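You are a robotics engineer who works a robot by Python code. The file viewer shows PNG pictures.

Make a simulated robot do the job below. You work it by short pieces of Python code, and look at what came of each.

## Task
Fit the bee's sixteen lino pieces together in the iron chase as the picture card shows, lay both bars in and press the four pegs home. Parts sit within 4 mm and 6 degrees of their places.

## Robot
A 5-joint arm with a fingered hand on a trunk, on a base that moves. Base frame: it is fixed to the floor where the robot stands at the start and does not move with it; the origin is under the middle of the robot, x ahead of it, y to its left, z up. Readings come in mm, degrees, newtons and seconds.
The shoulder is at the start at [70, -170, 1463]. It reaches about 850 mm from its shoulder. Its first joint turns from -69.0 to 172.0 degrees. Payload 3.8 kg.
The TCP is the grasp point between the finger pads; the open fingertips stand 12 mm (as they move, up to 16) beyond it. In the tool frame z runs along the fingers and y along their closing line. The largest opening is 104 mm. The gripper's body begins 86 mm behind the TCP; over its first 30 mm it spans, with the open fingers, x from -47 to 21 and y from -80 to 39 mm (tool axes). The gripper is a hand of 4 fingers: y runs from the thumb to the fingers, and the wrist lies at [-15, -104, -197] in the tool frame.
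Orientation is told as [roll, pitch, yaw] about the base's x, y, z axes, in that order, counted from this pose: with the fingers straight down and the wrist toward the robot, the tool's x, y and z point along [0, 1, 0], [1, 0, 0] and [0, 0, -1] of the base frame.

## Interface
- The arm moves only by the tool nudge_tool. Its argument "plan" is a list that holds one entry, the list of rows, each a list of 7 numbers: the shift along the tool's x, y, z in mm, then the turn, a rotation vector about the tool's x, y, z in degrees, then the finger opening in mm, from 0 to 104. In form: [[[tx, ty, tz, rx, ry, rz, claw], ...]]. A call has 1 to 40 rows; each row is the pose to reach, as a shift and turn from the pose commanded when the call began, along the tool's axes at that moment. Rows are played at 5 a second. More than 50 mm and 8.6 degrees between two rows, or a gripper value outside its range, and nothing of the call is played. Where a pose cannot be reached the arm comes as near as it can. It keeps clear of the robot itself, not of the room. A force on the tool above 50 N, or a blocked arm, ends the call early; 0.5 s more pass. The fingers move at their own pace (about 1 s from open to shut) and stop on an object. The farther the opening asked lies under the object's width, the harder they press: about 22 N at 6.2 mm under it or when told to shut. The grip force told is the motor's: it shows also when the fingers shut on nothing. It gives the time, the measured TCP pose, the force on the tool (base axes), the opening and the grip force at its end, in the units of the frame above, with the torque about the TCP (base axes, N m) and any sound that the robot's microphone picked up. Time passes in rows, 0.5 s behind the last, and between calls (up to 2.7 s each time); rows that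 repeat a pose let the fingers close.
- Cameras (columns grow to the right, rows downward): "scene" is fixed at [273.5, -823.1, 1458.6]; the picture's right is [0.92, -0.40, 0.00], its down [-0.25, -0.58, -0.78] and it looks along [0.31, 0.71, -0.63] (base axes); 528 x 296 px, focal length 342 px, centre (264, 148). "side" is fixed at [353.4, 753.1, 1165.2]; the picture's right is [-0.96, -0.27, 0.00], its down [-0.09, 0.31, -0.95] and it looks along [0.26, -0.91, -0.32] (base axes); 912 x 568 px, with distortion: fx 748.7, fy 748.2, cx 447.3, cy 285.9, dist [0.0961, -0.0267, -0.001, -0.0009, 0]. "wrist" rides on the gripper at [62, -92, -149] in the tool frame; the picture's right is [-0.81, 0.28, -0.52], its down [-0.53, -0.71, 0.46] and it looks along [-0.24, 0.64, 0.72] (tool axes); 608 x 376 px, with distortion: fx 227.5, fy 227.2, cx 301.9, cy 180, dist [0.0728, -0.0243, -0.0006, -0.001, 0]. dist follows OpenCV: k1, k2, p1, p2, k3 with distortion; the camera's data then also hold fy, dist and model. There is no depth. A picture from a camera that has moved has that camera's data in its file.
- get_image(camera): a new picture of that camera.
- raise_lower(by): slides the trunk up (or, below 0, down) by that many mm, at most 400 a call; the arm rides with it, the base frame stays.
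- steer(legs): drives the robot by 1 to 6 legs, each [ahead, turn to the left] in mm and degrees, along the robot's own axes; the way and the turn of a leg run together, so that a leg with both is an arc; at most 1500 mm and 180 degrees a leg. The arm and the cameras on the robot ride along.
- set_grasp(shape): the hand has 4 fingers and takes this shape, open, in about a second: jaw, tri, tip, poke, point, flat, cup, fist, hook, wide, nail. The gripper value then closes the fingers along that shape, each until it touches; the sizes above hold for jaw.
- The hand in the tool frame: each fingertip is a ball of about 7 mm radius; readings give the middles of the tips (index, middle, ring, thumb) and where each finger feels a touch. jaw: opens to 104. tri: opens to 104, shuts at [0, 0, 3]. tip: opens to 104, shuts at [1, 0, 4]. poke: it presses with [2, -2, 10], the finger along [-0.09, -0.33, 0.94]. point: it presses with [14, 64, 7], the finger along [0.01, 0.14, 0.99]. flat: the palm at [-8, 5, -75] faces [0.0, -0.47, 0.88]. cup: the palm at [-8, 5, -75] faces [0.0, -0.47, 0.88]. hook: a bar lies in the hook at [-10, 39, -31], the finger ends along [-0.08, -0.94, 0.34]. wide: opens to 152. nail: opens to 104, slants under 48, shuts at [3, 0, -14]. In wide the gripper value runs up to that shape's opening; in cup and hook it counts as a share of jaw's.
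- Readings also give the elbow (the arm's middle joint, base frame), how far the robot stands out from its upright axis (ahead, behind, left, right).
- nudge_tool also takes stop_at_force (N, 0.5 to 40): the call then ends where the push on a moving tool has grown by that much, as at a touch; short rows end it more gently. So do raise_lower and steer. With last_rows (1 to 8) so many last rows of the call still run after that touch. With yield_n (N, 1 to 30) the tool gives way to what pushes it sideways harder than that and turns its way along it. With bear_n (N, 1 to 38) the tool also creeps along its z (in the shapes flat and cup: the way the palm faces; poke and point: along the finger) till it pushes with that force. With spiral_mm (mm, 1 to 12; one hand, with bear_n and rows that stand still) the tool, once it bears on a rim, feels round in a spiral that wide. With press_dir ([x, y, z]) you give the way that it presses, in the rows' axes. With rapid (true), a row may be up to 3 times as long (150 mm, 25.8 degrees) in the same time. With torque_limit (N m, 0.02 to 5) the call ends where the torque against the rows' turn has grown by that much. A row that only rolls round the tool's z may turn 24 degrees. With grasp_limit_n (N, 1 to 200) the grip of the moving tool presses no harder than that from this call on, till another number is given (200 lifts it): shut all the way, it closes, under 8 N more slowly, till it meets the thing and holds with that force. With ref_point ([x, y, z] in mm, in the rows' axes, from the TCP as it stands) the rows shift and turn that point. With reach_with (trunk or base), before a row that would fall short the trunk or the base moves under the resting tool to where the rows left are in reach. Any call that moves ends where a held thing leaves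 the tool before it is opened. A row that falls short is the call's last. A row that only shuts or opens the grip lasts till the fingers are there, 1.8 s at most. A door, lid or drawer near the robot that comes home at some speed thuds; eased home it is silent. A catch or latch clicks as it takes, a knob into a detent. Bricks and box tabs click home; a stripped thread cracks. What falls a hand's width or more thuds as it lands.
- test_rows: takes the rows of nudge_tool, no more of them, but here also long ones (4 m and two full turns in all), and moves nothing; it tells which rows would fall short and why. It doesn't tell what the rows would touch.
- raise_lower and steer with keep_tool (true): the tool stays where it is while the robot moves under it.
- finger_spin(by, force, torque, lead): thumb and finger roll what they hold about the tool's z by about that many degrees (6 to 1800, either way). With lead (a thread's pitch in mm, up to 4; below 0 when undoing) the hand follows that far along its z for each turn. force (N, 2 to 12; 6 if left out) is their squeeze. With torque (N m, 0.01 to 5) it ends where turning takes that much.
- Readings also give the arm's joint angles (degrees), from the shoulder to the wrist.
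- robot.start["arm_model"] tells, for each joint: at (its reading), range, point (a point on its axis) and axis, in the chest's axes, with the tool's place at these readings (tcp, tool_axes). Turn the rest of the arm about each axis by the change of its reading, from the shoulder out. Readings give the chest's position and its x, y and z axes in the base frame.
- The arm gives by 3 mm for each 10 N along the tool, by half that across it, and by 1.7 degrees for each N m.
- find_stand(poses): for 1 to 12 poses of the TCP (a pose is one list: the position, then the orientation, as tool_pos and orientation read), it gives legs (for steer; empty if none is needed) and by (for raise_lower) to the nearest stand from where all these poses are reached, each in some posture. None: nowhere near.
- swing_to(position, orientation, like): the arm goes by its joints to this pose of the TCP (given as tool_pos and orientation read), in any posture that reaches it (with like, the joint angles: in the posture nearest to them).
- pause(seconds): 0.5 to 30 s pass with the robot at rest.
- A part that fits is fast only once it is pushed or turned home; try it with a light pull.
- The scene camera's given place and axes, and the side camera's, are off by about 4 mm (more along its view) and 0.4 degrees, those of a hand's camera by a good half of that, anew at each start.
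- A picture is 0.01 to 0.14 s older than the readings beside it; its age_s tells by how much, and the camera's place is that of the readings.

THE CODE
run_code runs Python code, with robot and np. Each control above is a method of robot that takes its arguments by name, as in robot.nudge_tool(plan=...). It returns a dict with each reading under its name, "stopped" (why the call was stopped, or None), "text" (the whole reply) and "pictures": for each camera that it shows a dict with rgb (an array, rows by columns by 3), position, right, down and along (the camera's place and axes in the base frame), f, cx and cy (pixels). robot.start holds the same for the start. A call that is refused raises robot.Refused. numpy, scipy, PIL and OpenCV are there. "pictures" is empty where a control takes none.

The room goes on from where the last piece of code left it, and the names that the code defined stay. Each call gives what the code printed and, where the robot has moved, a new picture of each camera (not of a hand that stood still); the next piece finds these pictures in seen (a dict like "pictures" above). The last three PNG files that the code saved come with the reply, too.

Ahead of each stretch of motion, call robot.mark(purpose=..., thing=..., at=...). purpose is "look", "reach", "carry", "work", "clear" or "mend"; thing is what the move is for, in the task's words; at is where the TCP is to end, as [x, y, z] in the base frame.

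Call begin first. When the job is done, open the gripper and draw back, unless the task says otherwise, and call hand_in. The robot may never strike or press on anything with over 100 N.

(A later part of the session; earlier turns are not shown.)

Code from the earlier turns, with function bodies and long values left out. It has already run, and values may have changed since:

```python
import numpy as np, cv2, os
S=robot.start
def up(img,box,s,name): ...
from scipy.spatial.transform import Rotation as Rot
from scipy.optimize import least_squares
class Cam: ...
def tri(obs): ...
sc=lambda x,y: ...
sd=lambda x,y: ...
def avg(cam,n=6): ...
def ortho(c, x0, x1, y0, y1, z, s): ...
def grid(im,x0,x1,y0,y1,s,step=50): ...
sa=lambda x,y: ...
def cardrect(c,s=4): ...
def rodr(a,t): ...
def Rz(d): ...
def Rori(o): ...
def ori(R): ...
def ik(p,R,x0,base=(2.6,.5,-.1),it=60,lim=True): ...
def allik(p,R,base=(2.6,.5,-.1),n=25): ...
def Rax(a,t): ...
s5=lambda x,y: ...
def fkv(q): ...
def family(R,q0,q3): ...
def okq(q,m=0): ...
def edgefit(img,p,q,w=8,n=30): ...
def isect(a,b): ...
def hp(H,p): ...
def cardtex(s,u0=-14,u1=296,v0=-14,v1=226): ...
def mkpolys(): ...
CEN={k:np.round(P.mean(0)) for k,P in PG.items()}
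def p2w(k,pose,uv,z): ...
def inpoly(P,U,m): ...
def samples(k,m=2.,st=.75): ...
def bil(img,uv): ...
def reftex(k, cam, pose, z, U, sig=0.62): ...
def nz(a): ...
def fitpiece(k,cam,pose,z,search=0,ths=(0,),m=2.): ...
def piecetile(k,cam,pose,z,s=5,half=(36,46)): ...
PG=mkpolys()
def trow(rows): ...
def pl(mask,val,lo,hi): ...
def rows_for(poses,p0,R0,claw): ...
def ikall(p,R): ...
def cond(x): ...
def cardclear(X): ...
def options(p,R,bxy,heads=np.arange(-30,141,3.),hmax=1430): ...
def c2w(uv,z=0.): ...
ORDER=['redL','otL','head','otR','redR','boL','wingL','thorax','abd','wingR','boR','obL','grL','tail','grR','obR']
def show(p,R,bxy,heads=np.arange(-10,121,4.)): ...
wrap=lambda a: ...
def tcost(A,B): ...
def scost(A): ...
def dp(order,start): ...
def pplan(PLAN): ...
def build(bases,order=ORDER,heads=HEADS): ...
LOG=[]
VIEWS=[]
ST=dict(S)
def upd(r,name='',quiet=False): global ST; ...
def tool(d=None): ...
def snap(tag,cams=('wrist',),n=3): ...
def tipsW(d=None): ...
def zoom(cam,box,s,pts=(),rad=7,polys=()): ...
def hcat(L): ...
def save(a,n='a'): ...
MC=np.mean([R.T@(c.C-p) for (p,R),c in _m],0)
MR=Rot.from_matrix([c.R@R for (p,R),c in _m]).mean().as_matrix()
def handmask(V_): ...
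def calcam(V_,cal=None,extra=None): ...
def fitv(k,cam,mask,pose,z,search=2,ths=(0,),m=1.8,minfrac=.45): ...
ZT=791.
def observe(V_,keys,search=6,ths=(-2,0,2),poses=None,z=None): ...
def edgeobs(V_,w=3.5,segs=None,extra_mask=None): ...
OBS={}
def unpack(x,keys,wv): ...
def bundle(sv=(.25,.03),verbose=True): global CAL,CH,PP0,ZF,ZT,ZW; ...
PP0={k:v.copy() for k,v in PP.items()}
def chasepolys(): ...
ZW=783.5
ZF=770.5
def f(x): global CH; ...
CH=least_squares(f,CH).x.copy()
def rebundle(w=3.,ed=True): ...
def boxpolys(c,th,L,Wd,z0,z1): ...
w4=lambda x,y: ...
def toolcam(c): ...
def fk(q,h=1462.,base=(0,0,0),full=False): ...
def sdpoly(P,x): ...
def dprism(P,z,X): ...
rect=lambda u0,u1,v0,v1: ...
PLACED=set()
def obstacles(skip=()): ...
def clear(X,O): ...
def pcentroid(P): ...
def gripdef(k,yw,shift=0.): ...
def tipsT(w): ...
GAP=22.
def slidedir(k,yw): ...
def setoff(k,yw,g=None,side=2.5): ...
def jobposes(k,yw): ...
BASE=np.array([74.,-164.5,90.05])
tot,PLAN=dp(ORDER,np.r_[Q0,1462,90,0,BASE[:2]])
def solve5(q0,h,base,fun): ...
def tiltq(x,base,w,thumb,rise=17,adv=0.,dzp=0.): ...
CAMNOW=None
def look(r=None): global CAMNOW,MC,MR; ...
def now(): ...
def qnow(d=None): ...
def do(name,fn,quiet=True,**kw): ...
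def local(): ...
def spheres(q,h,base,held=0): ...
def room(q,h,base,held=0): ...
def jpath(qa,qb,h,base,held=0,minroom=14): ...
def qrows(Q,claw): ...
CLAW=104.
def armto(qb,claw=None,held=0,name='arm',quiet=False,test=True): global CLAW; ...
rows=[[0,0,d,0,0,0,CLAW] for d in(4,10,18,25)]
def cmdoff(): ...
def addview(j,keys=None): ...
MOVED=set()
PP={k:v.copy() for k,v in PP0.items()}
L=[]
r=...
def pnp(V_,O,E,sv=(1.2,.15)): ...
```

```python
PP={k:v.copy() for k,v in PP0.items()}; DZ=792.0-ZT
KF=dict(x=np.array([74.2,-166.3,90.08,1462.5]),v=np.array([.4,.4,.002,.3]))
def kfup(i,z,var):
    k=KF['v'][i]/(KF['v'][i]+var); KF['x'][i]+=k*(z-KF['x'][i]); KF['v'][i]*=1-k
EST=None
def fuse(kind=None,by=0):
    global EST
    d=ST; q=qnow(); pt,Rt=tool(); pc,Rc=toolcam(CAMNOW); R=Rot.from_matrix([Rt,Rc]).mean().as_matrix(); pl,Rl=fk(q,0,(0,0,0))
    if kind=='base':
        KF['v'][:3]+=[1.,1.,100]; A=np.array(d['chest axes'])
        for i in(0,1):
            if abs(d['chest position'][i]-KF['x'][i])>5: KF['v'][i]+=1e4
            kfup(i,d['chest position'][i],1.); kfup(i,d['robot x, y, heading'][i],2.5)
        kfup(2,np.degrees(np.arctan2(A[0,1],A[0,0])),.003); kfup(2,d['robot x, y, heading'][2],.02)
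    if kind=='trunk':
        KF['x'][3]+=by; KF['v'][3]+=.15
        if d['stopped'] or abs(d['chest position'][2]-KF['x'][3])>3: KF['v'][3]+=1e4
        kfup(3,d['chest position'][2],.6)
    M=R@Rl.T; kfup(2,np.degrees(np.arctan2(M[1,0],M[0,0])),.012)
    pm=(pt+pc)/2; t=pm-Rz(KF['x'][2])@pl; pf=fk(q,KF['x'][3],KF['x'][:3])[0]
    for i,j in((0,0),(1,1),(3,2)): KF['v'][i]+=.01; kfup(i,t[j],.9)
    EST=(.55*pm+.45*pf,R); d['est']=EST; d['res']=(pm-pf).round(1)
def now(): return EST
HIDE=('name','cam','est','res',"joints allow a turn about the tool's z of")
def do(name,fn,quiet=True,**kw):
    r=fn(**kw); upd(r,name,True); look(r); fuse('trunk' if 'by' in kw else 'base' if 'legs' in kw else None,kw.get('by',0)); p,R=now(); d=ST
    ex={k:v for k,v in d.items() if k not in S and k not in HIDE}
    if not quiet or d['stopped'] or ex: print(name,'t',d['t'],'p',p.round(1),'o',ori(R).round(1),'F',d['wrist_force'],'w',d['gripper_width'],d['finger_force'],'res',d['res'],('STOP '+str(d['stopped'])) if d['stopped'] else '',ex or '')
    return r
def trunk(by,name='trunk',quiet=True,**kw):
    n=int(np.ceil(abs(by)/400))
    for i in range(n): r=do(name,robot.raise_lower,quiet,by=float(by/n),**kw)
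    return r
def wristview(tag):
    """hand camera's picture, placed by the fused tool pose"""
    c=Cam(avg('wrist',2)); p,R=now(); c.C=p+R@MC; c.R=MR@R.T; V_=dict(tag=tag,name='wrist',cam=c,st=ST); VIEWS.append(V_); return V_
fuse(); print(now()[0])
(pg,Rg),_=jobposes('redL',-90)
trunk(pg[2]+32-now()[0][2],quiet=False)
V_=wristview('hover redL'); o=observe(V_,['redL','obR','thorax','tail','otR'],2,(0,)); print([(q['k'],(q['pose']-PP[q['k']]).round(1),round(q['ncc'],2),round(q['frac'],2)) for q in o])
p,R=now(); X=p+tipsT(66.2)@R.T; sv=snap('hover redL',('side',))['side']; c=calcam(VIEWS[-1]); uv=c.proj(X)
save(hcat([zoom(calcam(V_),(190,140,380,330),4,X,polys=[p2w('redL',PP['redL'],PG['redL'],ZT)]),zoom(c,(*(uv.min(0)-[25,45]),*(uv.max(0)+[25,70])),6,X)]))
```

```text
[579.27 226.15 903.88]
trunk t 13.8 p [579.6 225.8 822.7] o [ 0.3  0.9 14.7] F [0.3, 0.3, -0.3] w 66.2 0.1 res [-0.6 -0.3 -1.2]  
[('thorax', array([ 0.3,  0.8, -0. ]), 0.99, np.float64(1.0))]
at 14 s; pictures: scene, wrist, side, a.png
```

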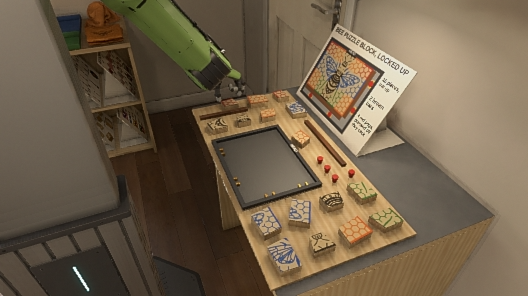

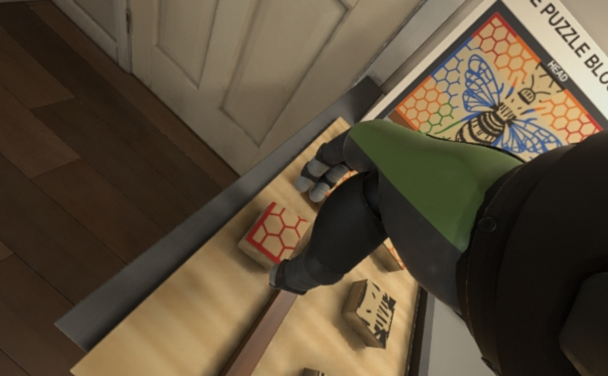

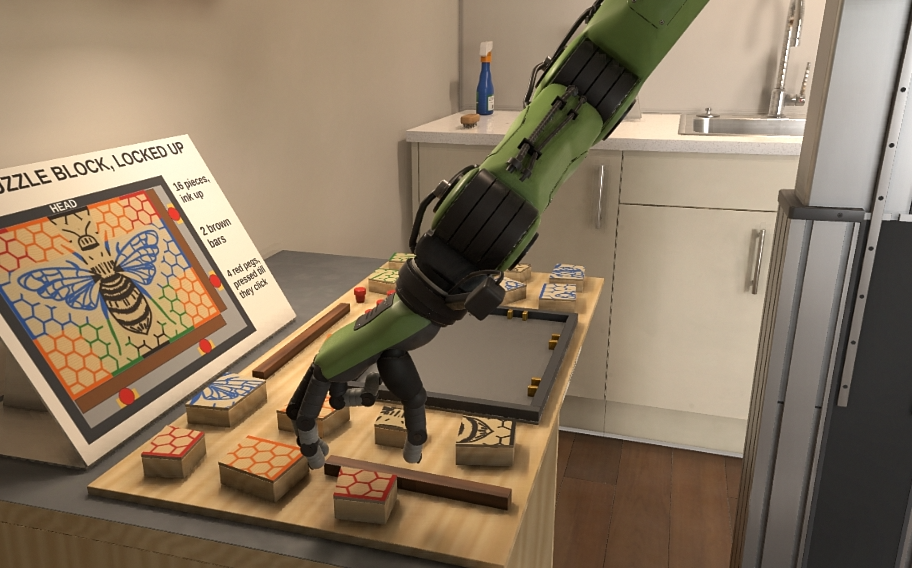

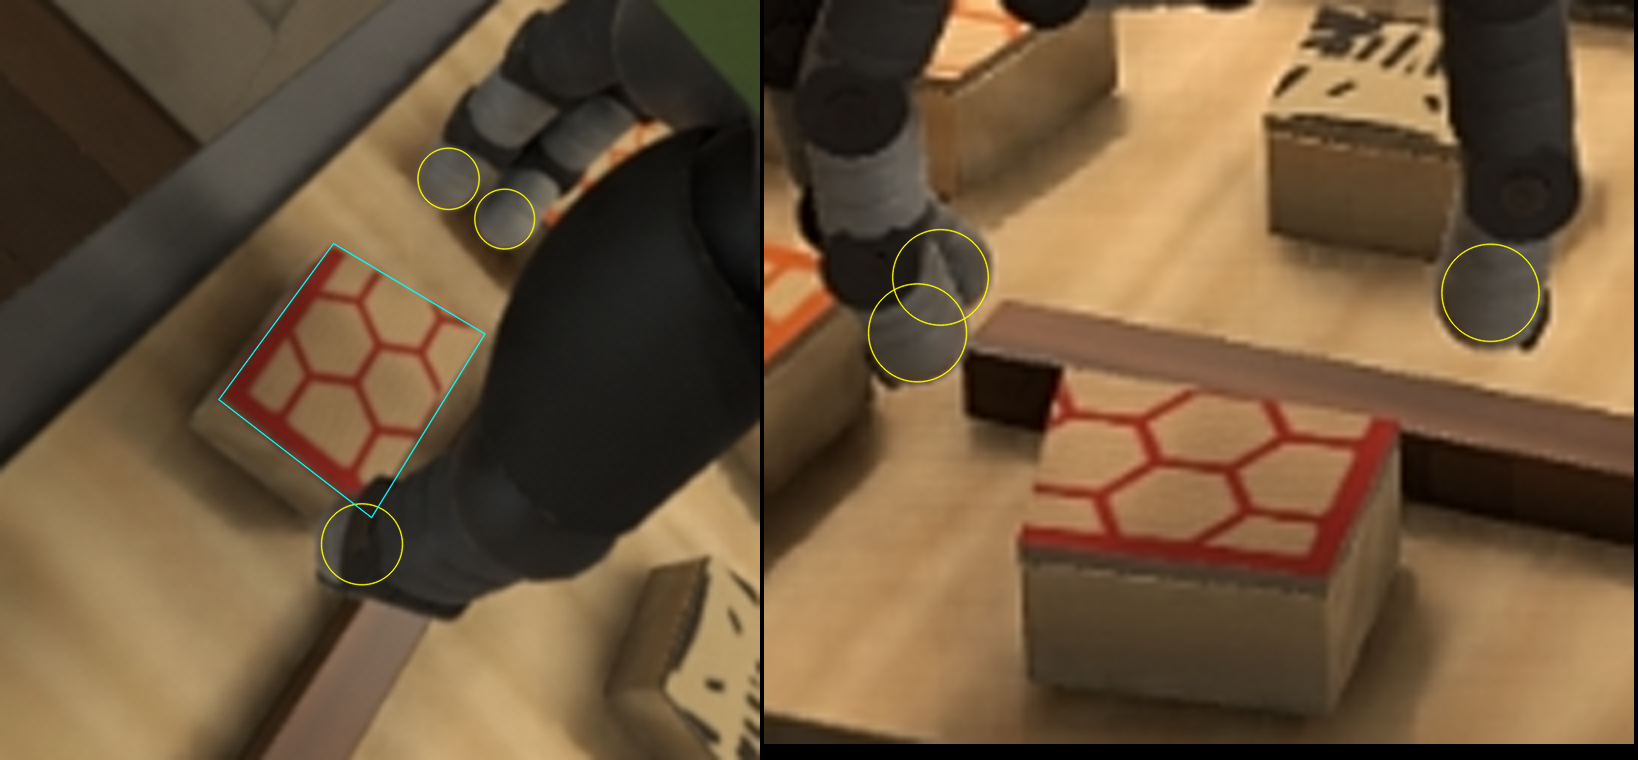

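```python
_coarse=handmask
def handmask(V_):
    m=_coarse(V_)
    if V_['name']!='wrist': return m
    im=cv2.GaussianBlur(V_['cam'].img,(3,3),0).astype(int); g=((im[...,0]-im[...,2]<.22*im[...,0]+6)&(im[...,2]-im[...,0]<20))|(im[...,1]>im[...,0]+3)
    g=cv2.morphologyEx((g&cv2.dilate(m.astype(np.uint8),np.ones((15,15)))).astype(np.uint8),cv2.MORPH_OPEN,cv2.getStructuringElement(cv2.MORPH_ELLIPSE,(7,7)))
    cv2.fillPoly(g,[np.array([(356,122),(400,122),(530,156),(608,130),(608,376),(482,376),(460,310),(415,280),(384,240),(335,275),(312,250),(316,215),(334,188),(354,174)],np.int32)],1)
    return cv2.dilate(g,cv2.getStructuringElement(cv2.MORPH_ELLIPSE,(7,7)))>0
V_=VIEWS[-2]; o=fitv('redL',calcam(V_),handmask(V_),PP['redL'],ZT,2); print(o['pose']-PP['redL'],o['ncc'],o['frac'])
def softik(pt,Rt,x,b,wz=.12,wt=2.):
    """arm only: x,y and yaw exact, tilt and height soft"""
    def f(p,R):
        rv=Rot.from_matrix(R@Rt.T).as_rotvec(degrees=True); return np.r_[10*(p-pt)[:2],wz*(p[2]-pt[2]),wt*rv[:2],5*rv[2]]
    return solve5(x[:5],x[5],b,f)
(pg,Rg),_=jobposes('redL',-90); pg[:2]+=.6*(o['pose']-PP['redL'])[:2]; print(pg,now()[0])
x,b=local(); q=softik(np.r_[pg[:2],now()[0][2]-5],Rg,x,b,.25); p,R=fk(q,x[5],b); print(p,ori(R))
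armto(q,name='trim',test=False)
trunk(pg[2]-now()[0][2],quiet=False,stop_at_force=4)
def grip(w,force=12,name='grip'):
    global CLAW
    CLAW=max(w-8,0); r=do(name,robot.nudge_tool,False,plan=[[[0,0,0,0,0,0,CLAW]]],grasp_limit_n=force); print(r['fingertips'])
grip(49.7)
V_=wristview('held redL'); o=fitv('redL',calcam(V_),handmask(V_),PP['redL'],ZT,2,minfrac=.25); print(o['pose']-PP['redL'],o['ncc'],o['frac'])
p,R=now(); X=p+tipsT(ST['gripper_width'])@R.T; sv=snap('held redL',('side',))['side']; c=calcam(VIEWS[-1]); uv=c.proj(X)
cm=calcam(V_); cm.img=np.where(handmask(V_)[...,None],cm.img//2+np.array([0,0,60],np.uint8),cm.img)
save(hcat([zoom(cm,(230,150,380,320),4,X,polys=[p2w('redL',o['pose'],PG['redL'],ZT)]),zoom(c,(*(uv.min(0)-[25,45]),*(uv.max(0)+[25,45])),7,X)]))
```

```text
[0.43 0.76 0.1 ] 0.726429283618927 0.9887604367373154
[580.15 229.42 788.6 ] [579.65 225.84 822.68]
[580.15 229.42 821.62] [ 0.25  0.92 14.85]
trim t 14.4 p [579.6 228.2 820.8] o [ 0.4  1.  14.7] F [-0.5, -0.2, 0.2] w 66.2 0.0 res [-1.2 -0.3 -0.5]  
    {'room': 9, 'tilt': 1, 'length': 4, 'rows': 2} dq [-0.2 -0.   0.   0.1  0.3]
trunk t 16.9 p [579.4 229.3 789.1] o [ 0.5  1.  14.8] F [-0.3, 0.6, -0.7] w 66.2 0.2 res [-1.2  0.3 -0.5]  
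grip t 18.0 p [579.5 229.1 788.9] o [ 0.5  1.  14.8] F [-0.1, 0.3, 0.0] w 42.9 9.7 res [-1.2  0.2  0.1]  {'mean force': [0.04, -0.25, -0.14], 'touch': [[8.0, 24.3, 4.4], [-8.8, 23.7, 4.2], None, [0.3, -25.2, 2.9]]}
[[7.8, 29.0, 3.2], [-8.2, 29.2, 3.8], [-25.2, -6.9, -59.5], [1.1, -29.6, 3.5]]
[0.32 0.59 0.08] 0.6939047574996948 0.6846499678869621
at 18 s; pictures: scene, wrist, side, a.png
```

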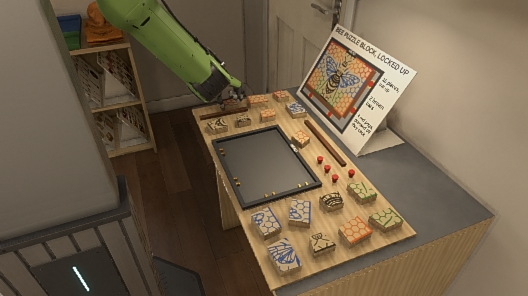

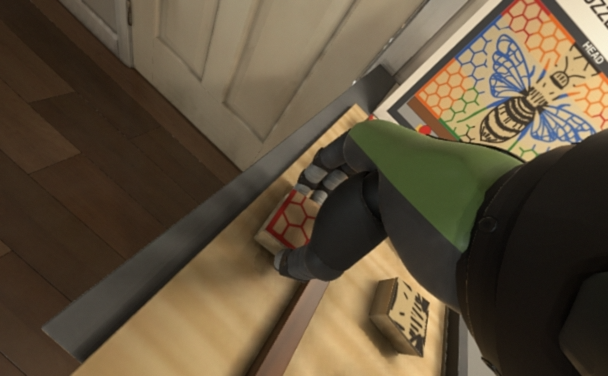

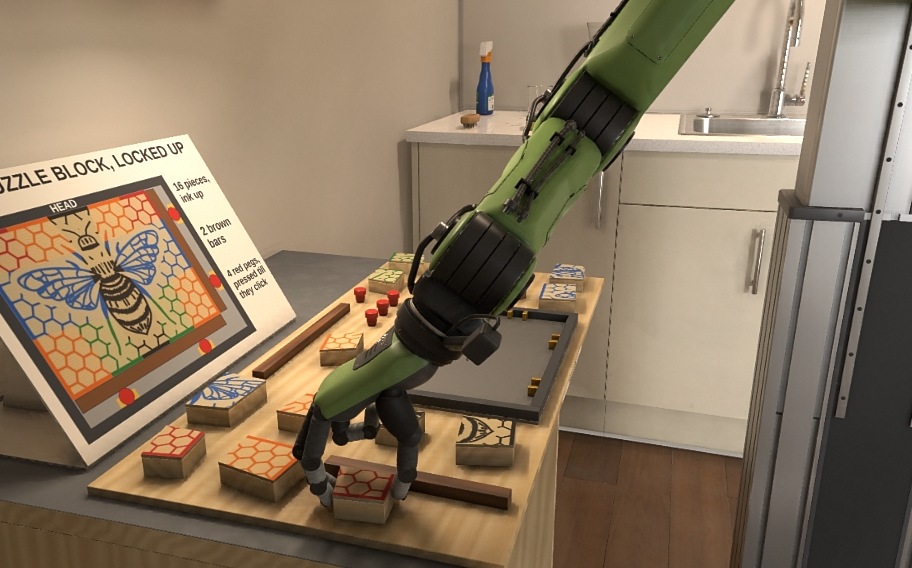

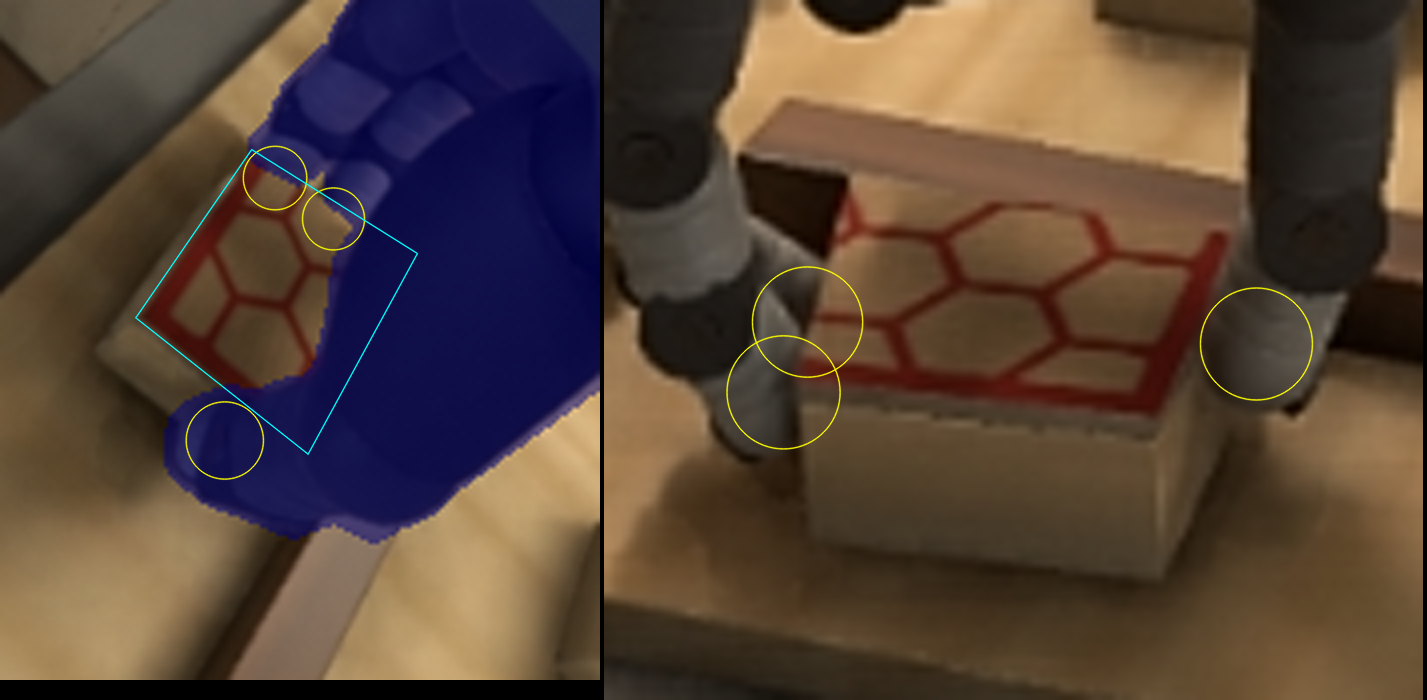

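```python
def gray(a): return np.log(np.minimum(a[...,0],a[...,1]*1.15)+25)
def fitv(k,cam,mask,pose,z,search=2,ths=(0,),m=1.8,minfrac=.4,step=2):
    U=samples(k,m); X=p2w(k,pose,U,z); Y=(X-cam.C)@cam.R.T
    if (Y[:,2]<20).any() or (np.hypot(Y[:,0],Y[:,1])>1.7*Y[:,2]).any(): return None
    uv=cam.proj(X); H,W=mask.shape; ok=(uv[:,0]>4)&(uv[:,0]<W-5)&(uv[:,1]>4)&(uv[:,1]<H-5)
    ok[ok]=~mask[uv[ok,1].round().astype(int),uv[ok,0].round().astype(int)]
    if ok.mean()<minfrac: return None
    U=U[ok]; img=gray(cam.img.astype(np.float32))[...,None]; best=(-2,None); d=(U-U.mean(0))/20
    B=np.linalg.qr(np.c_[np.ones(len(U)),d,d**2,d[:,0]*d[:,1]])[0]
    def n2(a): a=a.ravel(); a=a-B@(B.T@a); return a/np.sqrt(a@a+1e-9)
    for dth in ths:
        p1=np.array(pose,float)+[0,0,dth]; ref=n2(gray(reftex(k,cam,p1,z,U)))
        for dx in np.arange(-search,search+.1,step):
            for dy in np.arange(-search,search+.1,step):
                p=p1+[dx,dy,0]; s=n2(bil(img,cam.proj(p2w(k,p,U,z))))@ref
                if s>best[0]: best=(s,p)
    ref=n2(gray(reftex(k,cam,best[1],z,U)))
    r=least_squares(lambda d:n2(bil(img,cam.proj(p2w(k,best[1]+d-100,U,z))))-ref,np.full(3,100.),diff_step=1e-3); ps=best[1]+r.x-100
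    c=U.mean(0); Uo=np.array([c,c+[10,0],c-[10,0],c+[0,10],c-[0,10]])
    return dict(k=k,pose=ps,ncc=float(1-r.cost),frac=float(ok.mean()),U=Uo,uv=cam.proj(p2w(k,ps,Uo,z)))
V_=[a for a in VIEWS if a['name']=='wrist'][-1]; o=fitv('redL',calcam(V_),handmask(V_),PP['redL'],ZT,2,minfrac=.25); print(o['pose']-PP['redL'],o['ncc'],o['frac'])
HELD=dict(k='redL',yw=-90,pose=o['pose'],tool=now(),w=49.3)
def tipsT(w): return np.array([[8.4,w/2+6.8,3.3],[-8.5,w/2+6.8,4.0],[0,-w/2-7.7,2.7]])
def follow(x,base,way,R0,wy=1.,wr=.15,wp=.05):
    """way: list of (digit 'T'/'F'/'C', target xyz, opening, least height of the other digit or None). Arm only."""
    q=x[:5].copy(); Q=[]; err=0; rvs=[]
    for dg,P,w,zo in way:
        T=tipsT(w)
        def f(p,R):
            X=p+T@R.T; F=X[:2].mean(0); A={'T':X[2],'F':F,'C':(F+X[2])/2}[dg]; zi=X[:2,2].min() if dg=='T' else X[2,2]
            rv=Rot.from_matrix(R0.T@R).as_rotvec(degrees=True)
            return np.r_[5*(A-P)*[1,1,.5],3*min(zi-zo,0) if zo is not None else 0,wp*rv[0],wr*rv[1],wy*rv[2]]
        q=solve5(q,x[5],base,f); p,R=fk(q,x[5],base); Q.append(q); r=f(p,R); err=max(err,np.abs(r[:2]/5).max(),abs(r[2]/2.5)/2,abs(r[3]/3)); rvs.append(Rot.from_matrix(R0.T@R).as_rotvec(degrees=True))
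    return np.array(Q),err,np.array(rvs)
def slideways(x,base,w,thumb_out,d,top,obst,g,mode,depth=6.5):
    """d: push direction; top: z of the piece's top; obst: z that the inner digit must clear"""
    p0,R0=fk(x[:5],x[5],base); w1=w+3.5; X0=p0+tipsT(w1)@R0.T; F0=X0[:2].mean(0); dg='T' if thumb_out else 'F'; og='F' if thumb_out else 'T'
    Pout,Pin=(X0[2],F0) if thumb_out else (F0,X0[2]); up=np.array([0,0,1.]); zc=obst+7.5+2.5
    if mode=='tilt':
        rise=max(zc-Pin[2],0); n=int(np.ceil(rise/4.5)); L=w1+14.5
        pre=[(dg,Pout,np.hypot(L,rise*s)-14.5,Pin[2]+rise*s) for s in np.arange(1,n+1)/max(n,1)]; we=pre[-1][2] if pre else w1
        push=lambda s,side=0:(dg,Pout+d*s+side,we,zc); reach=g+1.75
    else:
        a=R0[:,1]*(1 if thumb_out else -1); a[2]=0; zl=top+7.5+3; w2=min(w1,46.)
        Pb=Pin-a*(w+1.75+7+10.5+3.5); Pb[2]=top-depth; P1=np.r_[Pin[:2],zl]; P2=np.r_[Pb[:2],zl]
        pre=[(og,Pin+(P1-Pin)*s,w1,None) for s in(.35,.75,1)]+[(og,P1+(P2-P1)*s+up*3*np.sin(np.pi*s),w1+(w2-w1)*min(2*s,1),None) for s in(.15,.5,.85,1)]+[(og,P2+(Pb-P2)*s,w2,None) for s in(.4,.8,1)]
        push=lambda s,side=0:(og,Pb+d*s+side,w2,None); reach=g+3.5
    return pre,push,reach,R0
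def slidecost(k,yw,b):
    x=b[:6]; base=np.r_[BASE[:2],b[6]]; w=gripdef(k,yw)[2]; e,n=slidedir(k,yw); d=c2w(-e)-c2w([0,0]); out={}
    wall=(yw==0 and k in ORDER[:5]) or (yw!=0 and k in('redL','boL','obL'))
    for mode in('tilt','over'):
        pre,push,reach,R0=slideways(x,base,w,yw!=-90,d,796.,784. if wall else 796.,GAP,mode)
        way=pre[len(pre)//3::max(len(pre)//3,1)]+pre[-1:]+[push(reach/2),push(reach)]
        Q,err,rv=follow(x,base,way,R0,*((.4 if yw!=-90 else 1,.15,.05) if mode=='tilt' else (1,.4,.4)))
        out[mode]=(round(float(err),1),np.abs(rv).max(0).round().astype(int).tolist())
    return out
for k,yw,a,b in PLAN: print(k,yw,b[6],slidecost(k,yw,b))
```

```text
[ 0.46  0.53 -0.3 ] 0.9546347443721537 0.6846499678869621
redL -90 68.0 {'tilt': (0.0, [3, 8, 0]), 'over': (0.0, [7, 2, 0])}
otL -90 64.0 {'tilt': (0.1, [13, 22, 0]), 'over': (0.0, [7, 2, 0])}
head 0 70.0 {'tilt': (1.7, [2, 2, 2]), 'over': (0.0, [5, 0, 0])}
otR 90 86.0 {'tilt': (0.0, [14, 4, 0]), 'over': (0.0, [1, 5, 0])}
redR -90 50.0 {'tilt': (0.1, [14, 22, 0]), 'over': (0.0, [7, 2, 0])}
boL 90 50.0 {'tilt': (1.0, [4, 25, 26]), 'over': (0.1, [7, 27, 3])}
wingL 0 70.0 {'tilt': (5.8, [3, 2, 3]), 'over': (0.0, [8, 0, 0])}
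thorax 0 70.0 {'tilt': (5.5, [5, 3, 19]), 'over': (0.0, [5, 0, 0])}
abd 0 64.0 {'tilt': (6.2, [3, 2, 9]), 'over': (0.0, [6, 0, 0])}
wingR 90 40.0 {'tilt': (0.0, [21, 15, 1]), 'over': (0.0, [10, 13, 1])}
boR 0 34.0 {'tilt': (0.1, [12, 15, 7]), 'over': (0.0, [4, 3, 0])}
obL 90 58.0 {'tilt': (0.0, [16, 6, 1]), 'over': (4.8, [11, 26, 2])}
grL 0 80.0 {'tilt': (4.5, [6, 5, 16]), 'over': (0.0, [9, 1, 0])}
tail 90 44.0 {'tilt': (0.0, [24, 6, 1]), 'over': (0.1, [14, 24, 3])}
grR 90 36.0 {'tilt': (0.0, [22, 10, 1]), 'over': (0.1, [13, 29, 3])}
obR 90 30.0 {'tilt': (0.0, [25, 6, 1]), 'over': (0.1, [14, 23, 3])}
at 18 s; pictures: none, as the robot has not moved
```

```python
ZSAFE=848.
def heldtool(pose,dz=4.):
    """tool pose that puts the held piece at pose"""
    p0,R0=HELD['tool']; a=HELD['pose']; M=Rz(pose[2]-a[2]); d=p0-[a[0],a[1],0]
    return M@d+[pose[0],pose[1],dz],M@R0
def home(k,off=(0,0)): return np.r_[c2w(CEN[k]+np.array(off,float))[:2],CH[2]]
def bestik(p,R,xs,b):
    x,e=ik(p,R,xs[:6],b)
    assert e<.3 and okq(x[:5],2) and x[5]<1460,(x,e)
    return x
def transfer(p,R,xs,head,claw=None,held=0,hover=28.,quiet=True):
    x,b=local(); xb=bestik(p,R,xs,np.r_[b[:2],head]); z=now()[0][2]
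    hT=min(max(x[5]+ZSAFE-z,xb[5]+ZSAFE-p[2],x[5]),1486.)
    sw=min(room(x[:5],hT,np.r_[b[:2],a],held) for a in np.linspace(b[2],head,9)); assert sw>5,('sweep',sw)
    if hT-x[5]>3: trunk(hT-x[5],'up',quiet)
    if held: assert ST['finger_force']>3 and ST['gripper_width']>8,ST
    if abs(head-b[2])>.9: do('turn',robot.steer,quiet,legs=[[0,float(head-b[2])]])
    x,b=local(); xb=bestik(p,R,xb,b)
    armto(xb[:5],claw,held,quiet=False)
    if hover is not None and now()[0][2]-p[2]-hover>4: trunk(p[2]+hover-now()[0][2],'down',quiet)
def inhand(V_=None):
    """held piece as the hand camera sees it, carried to the tool pose of the grasp"""
    V_=V_ or wristview('held'); p,R=now(); p0,R0=HELD['tool']; W_=dict(V_); c=V_['cam'].copy(); c.C=p0+R0@MC; c.R=MR@R0.T; W_['cam']=c
    o=fitv(HELD['k'],calcam(W_),handmask(V_),HELD['pose'],ZT,2,minfrac=.2); return o
def seen_poses(V_,keys,search=2,z=None,mask=None):
    cam=calcam(V_); m=handmask(V_) if mask is None else mask; out={}
    for k in keys:
        o=fitv(k,cam,m,PP[k],ZT+(4 if k in PLACED else 0),search,minfrac=.35)
        if o and o['ncc']>.82: out[k]=o
    return out
def tocard(k,pose):
    d=Rz(CH[2]).T@np.r_[pose[:2]-home(k)[:2],0]; return np.array([-d[1],-d[0],wrap(pose[2]-CH[2])])
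k='redL'; yw=-90; off=setoff(k,yw,22,2.0); pl,Rl=heldtool(home(k,off)); print(off,pl,ori(Rl))
robot.mark(purpose='carry',thing='red corner piece (top left)',at=pl.round().tolist())
transfer(pl,Rl,PLAN[0][3],68.,held=1,quiet=False); MOVED.add(k)
V_=wristview('over place'); o=inhand(V_); print('in hand',o['pose']-HELD['pose'],o['ncc'],o['frac'])
E=edgeobs(V_,3); O=list(seen_poses(V_,[a for a in ORDER if a not in MOVED]).values()); print(len(E),[q['k'] for q in O],pnp(V_,O,E), 'err',now()[0]-pl)
save(zoom(calcam(V_),(130,60,480,376),4,polys=chasepolys()+[p2w(k,home(k,off),PG[k],ZT+4)]))
```

```text
[22.  2.] [656.37 -16.42 792.89] [  0.48   0.96 -81.1 ]
up t 19.7 p [579.5 229.2 885.3] o [ 0.4  1.1 14.8] F [-0.2, -0.3, -0.6] w 44.1 7.8 res [ 0.7 -0.5 -1.2]  {'touch': [[9.1, 23.5, 4.0], [-8.5, 23.8, 4.3], None, [0.0, -25.7, 3.0]]}
turn t 21.4 p [690.6  12.  886.1] o [ 0.2  1.1 -7.2] F [0.0, 0.4, -0.4] w 44.1 8.9 res [ 0.5 -0.1  0.7]  {'touch': [[7.8, 23.9, 4.0], [-9.4, 24.3, 4.3], None, [-0.3, -25.3, 3.3]]}
arm t 24.5 p [656.4 -16.5 846.9] o [  0.5   1.  -81. ] F [0.8, 0.4, -0.2] w 44.1 8.7 res [1.  0.6 0.1]  {'touch': [[8.4, 23.9, 4.2], [-9.1, 23.7, 4.4], None, [-1.0, -25.1, 3.1]]}
    {'room': 18, 'tilt': 5, 'length': 60, 'rows': 13} dq [-0.1 -0.  -0.   0.1 -0. ]
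down t 25.3 p [657.3 -16.  820.9] o [  0.4   1.  -80.9] F [-0.1, -0.3, -0.1] w 44.1 8.5 res [-0.2 -0.2 -1.6]  {'touch': [[8.0, 24.1, 3.4], [-8.8, 23.2, 4.1], None, [-0.6, -24.3, 2.9]]}
in hand [-0.34 -0.22  0.31] 0.9289163654823501 0.7504816955684007
17 ['otL', 'head', 'abd', 'obL', 'grL', 'grR'] (array([ 0.02,  0.59, -1.61, -0.13,  0.12, -0.12]), array([0.38, 0.17, 0.45, 0.05, 0.08, 0.04])) err [ 0.88  0.43 28.05]
at 25 s; pictures: scene, wrist, side, a.png
```

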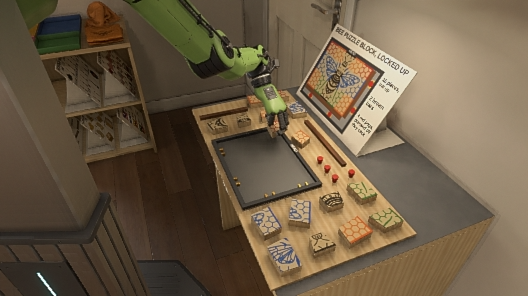

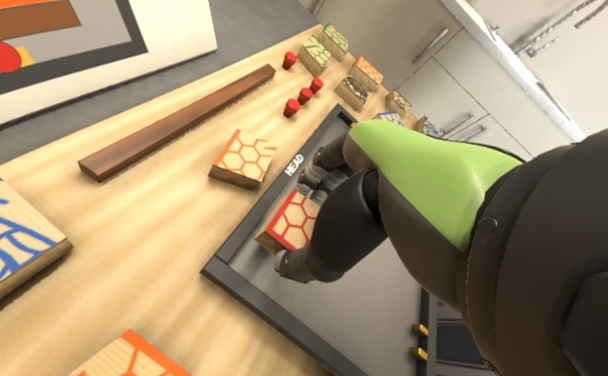

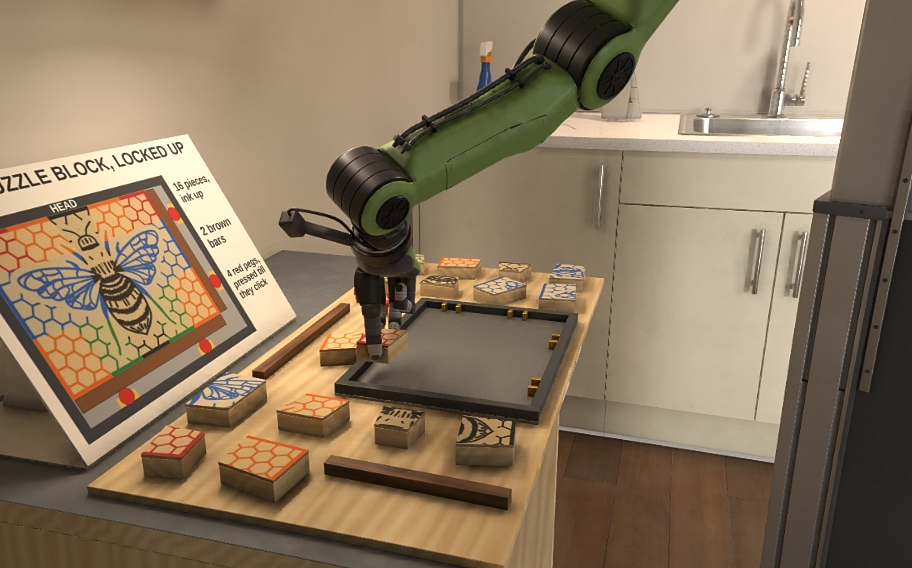

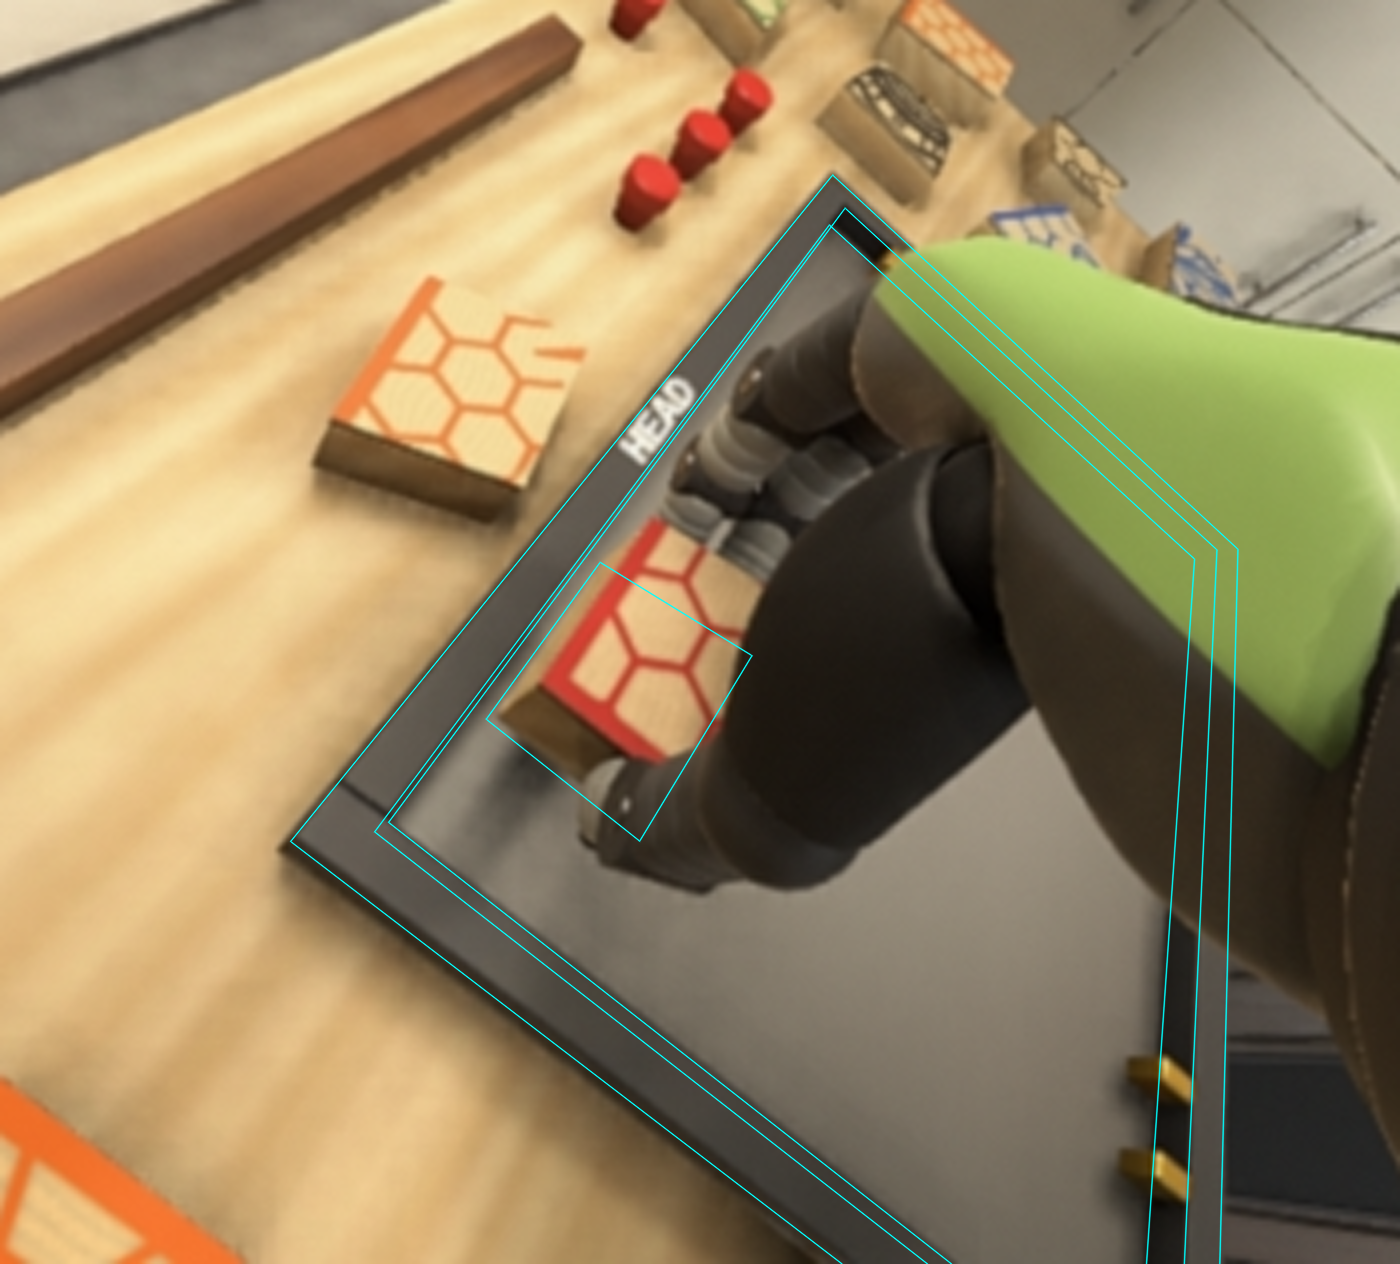

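```python
jw=[j for j,a in enumerate(VIEWS) if a['name']=='wrist']
for j in OBS: OBS[j]=(observe(VIEWS[j],ORDER,0,(0,),PP0) if VIEWS[j]['name']!='wrist' else OBS[j][0],OBS[j][1])
OBS[jw[-1]]=(O,E)
for j in jw[-3:-1]: OBS[j]=(observe(VIEWS[j],['redL','obR','thorax','tail','otR'],0,(0,),PP0),[])
bundle(sv=(.6,.07))
def setdown(zt,name='set down'):
    r=trunk(zt-now()[0][2],name,False,stop_at_force=2.5); return r
setdown(pl[2]+0.3)
```

```text
{'scene': array([-0.82, -2.85, -0.41,  0.11,  0.08,  0.23]), 'side': array([-0.48,  0.66,  2.38, -0.12,  0.22,  0.01]), 'wrist': array([-0.1 ,  0.37,  0.6 , -0.17, -0.15, -0.18])} Z [792.76 784.84 774.75] CH [681.19  28.66  -1.06] sd [1.08 0.97 1.49 0.07 0.06 0.07 2.   2.   2.   0.43 0.47 0.1 ]
0 start scene [0.07, 16.0, 0.11, 78.0] 
1 start side [0.07, 16.0, 0.09, 65.0] 
2 start wrist [0.09, 8.0, 0.1, 52.0] [ 0.63  2.33 -0.15  0.06 -0.01 -0.02]
3 arc1 wrist [0.06, 6.0, 0.07, 51.0] [-0.15  0.74 -0.    0.07  0.03  0.06]
6 stand wrist [0.04, 5.0, 0.3, 9.0] [-0.1   0.11  0.51  0.03 -0.03  0.03]
9 over redL wrist [0.06, 4.0, 0.09, 21.0] [ 0.07 -0.47 -0.41  0.01  0.02 -0.03]
11 over redL 2 wrist [0.08, 4.0, 0.1, 17.0] [-0.36 -1.06  0.33 -0.04  0.01 -0.01]
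17 over place wrist [0.11, 6.0, 0.2, 17.0] [ 0.09  0.16 -0.46 -0.01 -0.01 -0.07]
13 hover redL wrist [0.02, 2.0, None, 0.0] [-0.09 -0.42  0.08 -0.02  0.   -0.01]
15 held redL wrist [0.16, 2.0, None, 0.0] [-0.02 -0.24  0.07 -0.05 -0.    0.05]
set down t 27.5 p [656.8 -16.8 792.5] o [  0.4   1.  -81. ] F [-0.1, 0.8, -0.5] w 44.1 8.7 res [0.5 0.3 0.8]  {'touch': [[7.8, 23.9, 4.3], [-9.0, 23.8, 3.5], None, [-1.3, -24.9, 2.7]]}
at 28 s; pictures: scene, wrist, side
```

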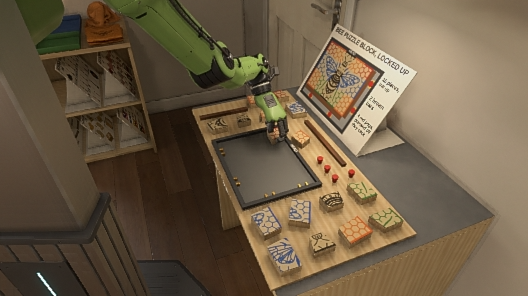

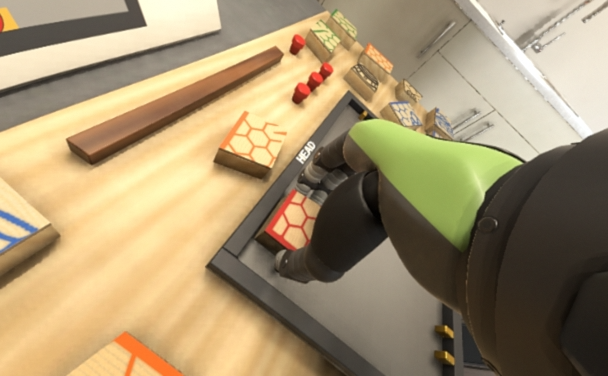

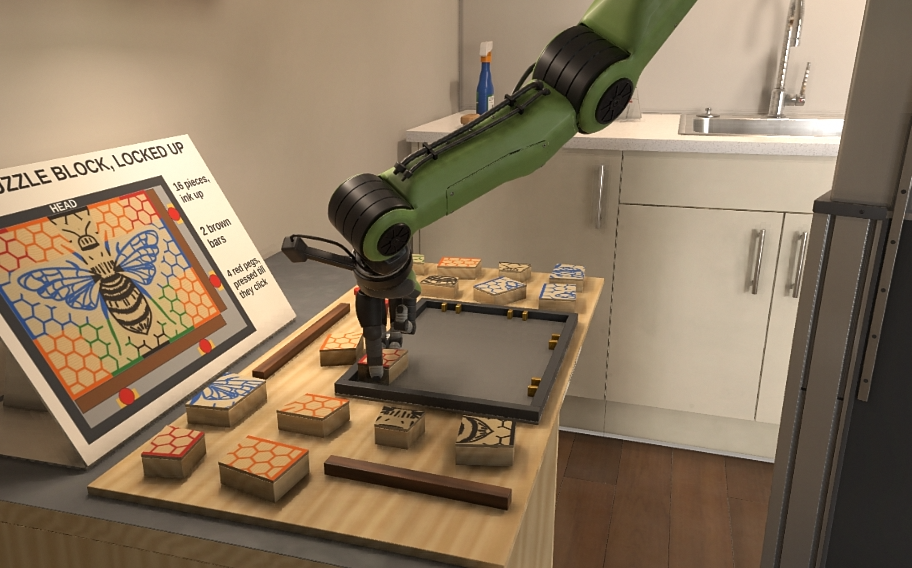

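```python
trunk(-1.5,'set down',False,stop_at_force=2.0)
o=inhand(); print('in hand',o['pose']-HELD['pose'],o['ncc'])
V_=VIEWS[-1]; E=edgeobs(V_,3); O=list(seen_poses(V_,[a for a in ORDER if a not in MOVED]).values()); e,sd_=pnp(V_,O,E); print(e)
o=fitv('redL',calcam(V_,None,e),handmask(V_),home('redL',off),ZT+4,2,minfrac=.2); print(tocard('redL',o['pose']),o['ncc'])
```

```text
set down t 28.6 p [656.3 -16.4 792.7] o [  0.4   1.  -80.9] F [-0.7, 0.1, 1.1] w 43.9 8.4 res [ 0.4  0.1 -0.8] STOP the force on the tool changed by as much as was asked; the commanded pose is now the measured one {'touch': [[8.6, 23.6, 4.5], [-9.4, 24.2, 4.6], None, [-1.0, -25.0, 2.9]]}
in hand [-0.47 -0.46  0.14] 0.9323669897677868
[-0.53  0.27 -1.3  -0.07 -0.01 -0.08]
[20.36  2.8   0.16] 0.9322789643108563
at 29 s; pictures: scene, wrist, side
```

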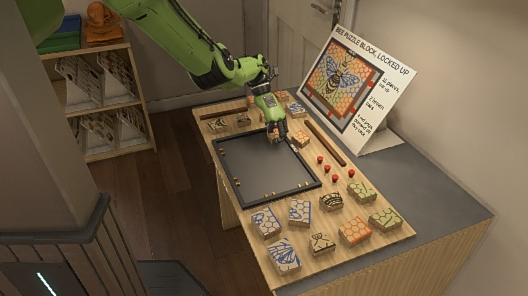

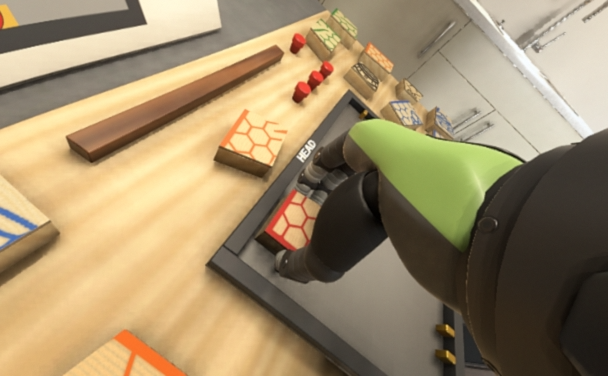

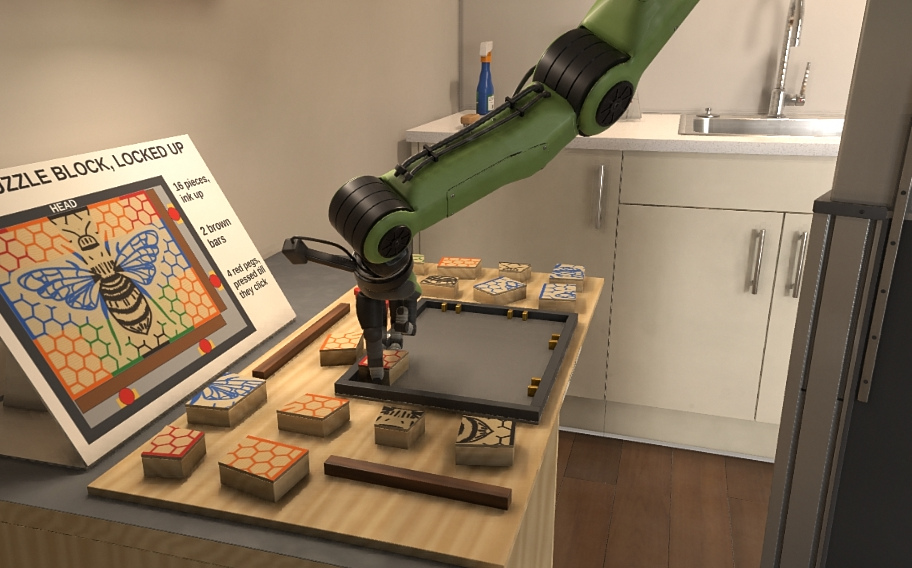

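```python
HF=3.6
def c2v(e): return c2w(np.array(e,float))-c2w([0,0])
def slide(k,yw,mode,g,lat,w,wall=False,wts=None,depth=7.,over=1.2,endlat=1.5,force=3.,dry=False):
    """g: way to go along the slide direction; lat: sideways gap to close"""
    global CLAW
    x,b=local(); e,n=slidedir(k,yw); d=-c2v(e); sn=-c2v(n); top=ZT+DZ+HF
    pre,push,reach,R0=slideways(x,b,w,yw!=-90,d,top,ZW+DZ if wall else top,g,mode,depth)
    wts=wts or ((.4 if yw!=-90 else 1,.15,.05) if mode=='tilt' else (1,.4,.4))
    s0=reach-g; ss=np.r_[np.linspace(0,reach-3,int(np.ceil((reach-3)/4.5))+1)[1:],np.arange(reach-2,reach+over+.01,.8)]
    lf=lambda s:sn*lat*np.clip((s-s0)/max(g-3,1),0,1)
    way=[push(s,lf(s)) for s in ss]; tail=[push(ss[-1],sn*(lat+endlat*f)) for f in(.5,1)]+[push(ss[-1]-f,sn*(lat+endlat)) for f in(2.5,5)]
    Q,err,rv=follow(x,b,pre+way+tail,R0,*wts); cl=[a[2] for a in pre+way+tail]; npre=len(pre)
    print('slide',mode,'err',round(err,1),'turns',np.abs(rv).max(0).round(),'rows',npre,len(way))
    assert err<1.0
    rows=qrows(np.vstack([x[:5],Q[:npre],Q[npre-1:npre]]) if npre else x[None,:5],[w+3.5]+cl[:npre]+cl[npre-1:npre])
    t=robot.test_rows(plan=[qrows(Q,cl)[:40]])['text']; assert t.startswith('every row'),t
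    if dry: return
    robot.mark(purpose='work',thing='slide the %s piece home'%NAME[k],at=fk(Q[-5],x[5],b)[0].round().tolist())
    do('release',robot.nudge_tool,True,plan=[rows[:-1] if npre else rows]); assert not ST['stopped']; CLAW=cl[npre]
    PLACED.add(k)
    do('push',robot.nudge_tool,False,plan=[qrows(Q[npre:],cl[npre:])],stop_at_force=force,last_rows=4)
NAME=dict(redL='left red',redR='right red',otL='upper left orange',otR='upper right orange',head='head',boL='left wing-tip',boR='right wing-tip',wingL='left wing',wingR='right wing',thorax='thorax',abd='abdomen',obL='lower left orange',obR='lower right orange',grL='left green',grR='right green',tail='tail')
HIDE=HIDE+('touch',)
slide('redL',-90,'tilt',21.,2.5,49.3,wall=True)
def stereo(k,cams,pose,z0):
    O=[(c,fitv(k,c,m,pose,z0,2,(-3,0,3),minfrac=.25)) for c,m in cams]; O=[(c,o) for c,o in O if o and o['ncc']>.8]
    def f(x): return np.concatenate([(lambda d:np.r_[d[0]/.15,((d[1:]-d[0])/.25).ravel()])(c.proj(p2w(k,x[:3],o['U'],x[3]))-o['uv']) for c,o in O]+[[(x[3]-z0)/3]])
    return least_squares(f,np.r_[pose,z0]).x,[round(o['ncc'],2) for c,o in O]
V_=wristview('after'); E=edgeobs(V_,3); O=list(seen_poses(V_,[a for a in ORDER if a not in MOVED]).values()); e,_=pnp(V_,O,E); snap('after',('side','scene'))
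cams=[(calcam(V_,None,e),handmask(V_))]+[(calcam(a),handmask(a)) for a in VIEWS[-2:]]
xs,n_=stereo('redL',cams,home('redL'),ZT+4); print(tocard('redL',xs[:3]),xs[3]-ZT,n_,e)
save(zoom(cams[0][0],(200,130,400,320),5,polys=chasepolys()+[p2w('redL',home('redL'),PG['redL'],xs[3])]))
```

```text
slide tilt err 0.0 turns [3. 7. 0.] rows 1 10
push t 32.9 p [658.1 -10.6 792.9] o [  5.7   3.7 -80.7] F [-1.2, -6.2, 3.3] w 55.1 0.1 res [-0.5 -0.6 -0.9]  {'a touch in row 5; it went on from row 11': ''}
[-0. -0.  0.] 4.0 [] [-1.18  0.09 -0.41 -0.12 -0.08 -0.06]
at 33 s; pictures: scene, wrist, side, a.png
```

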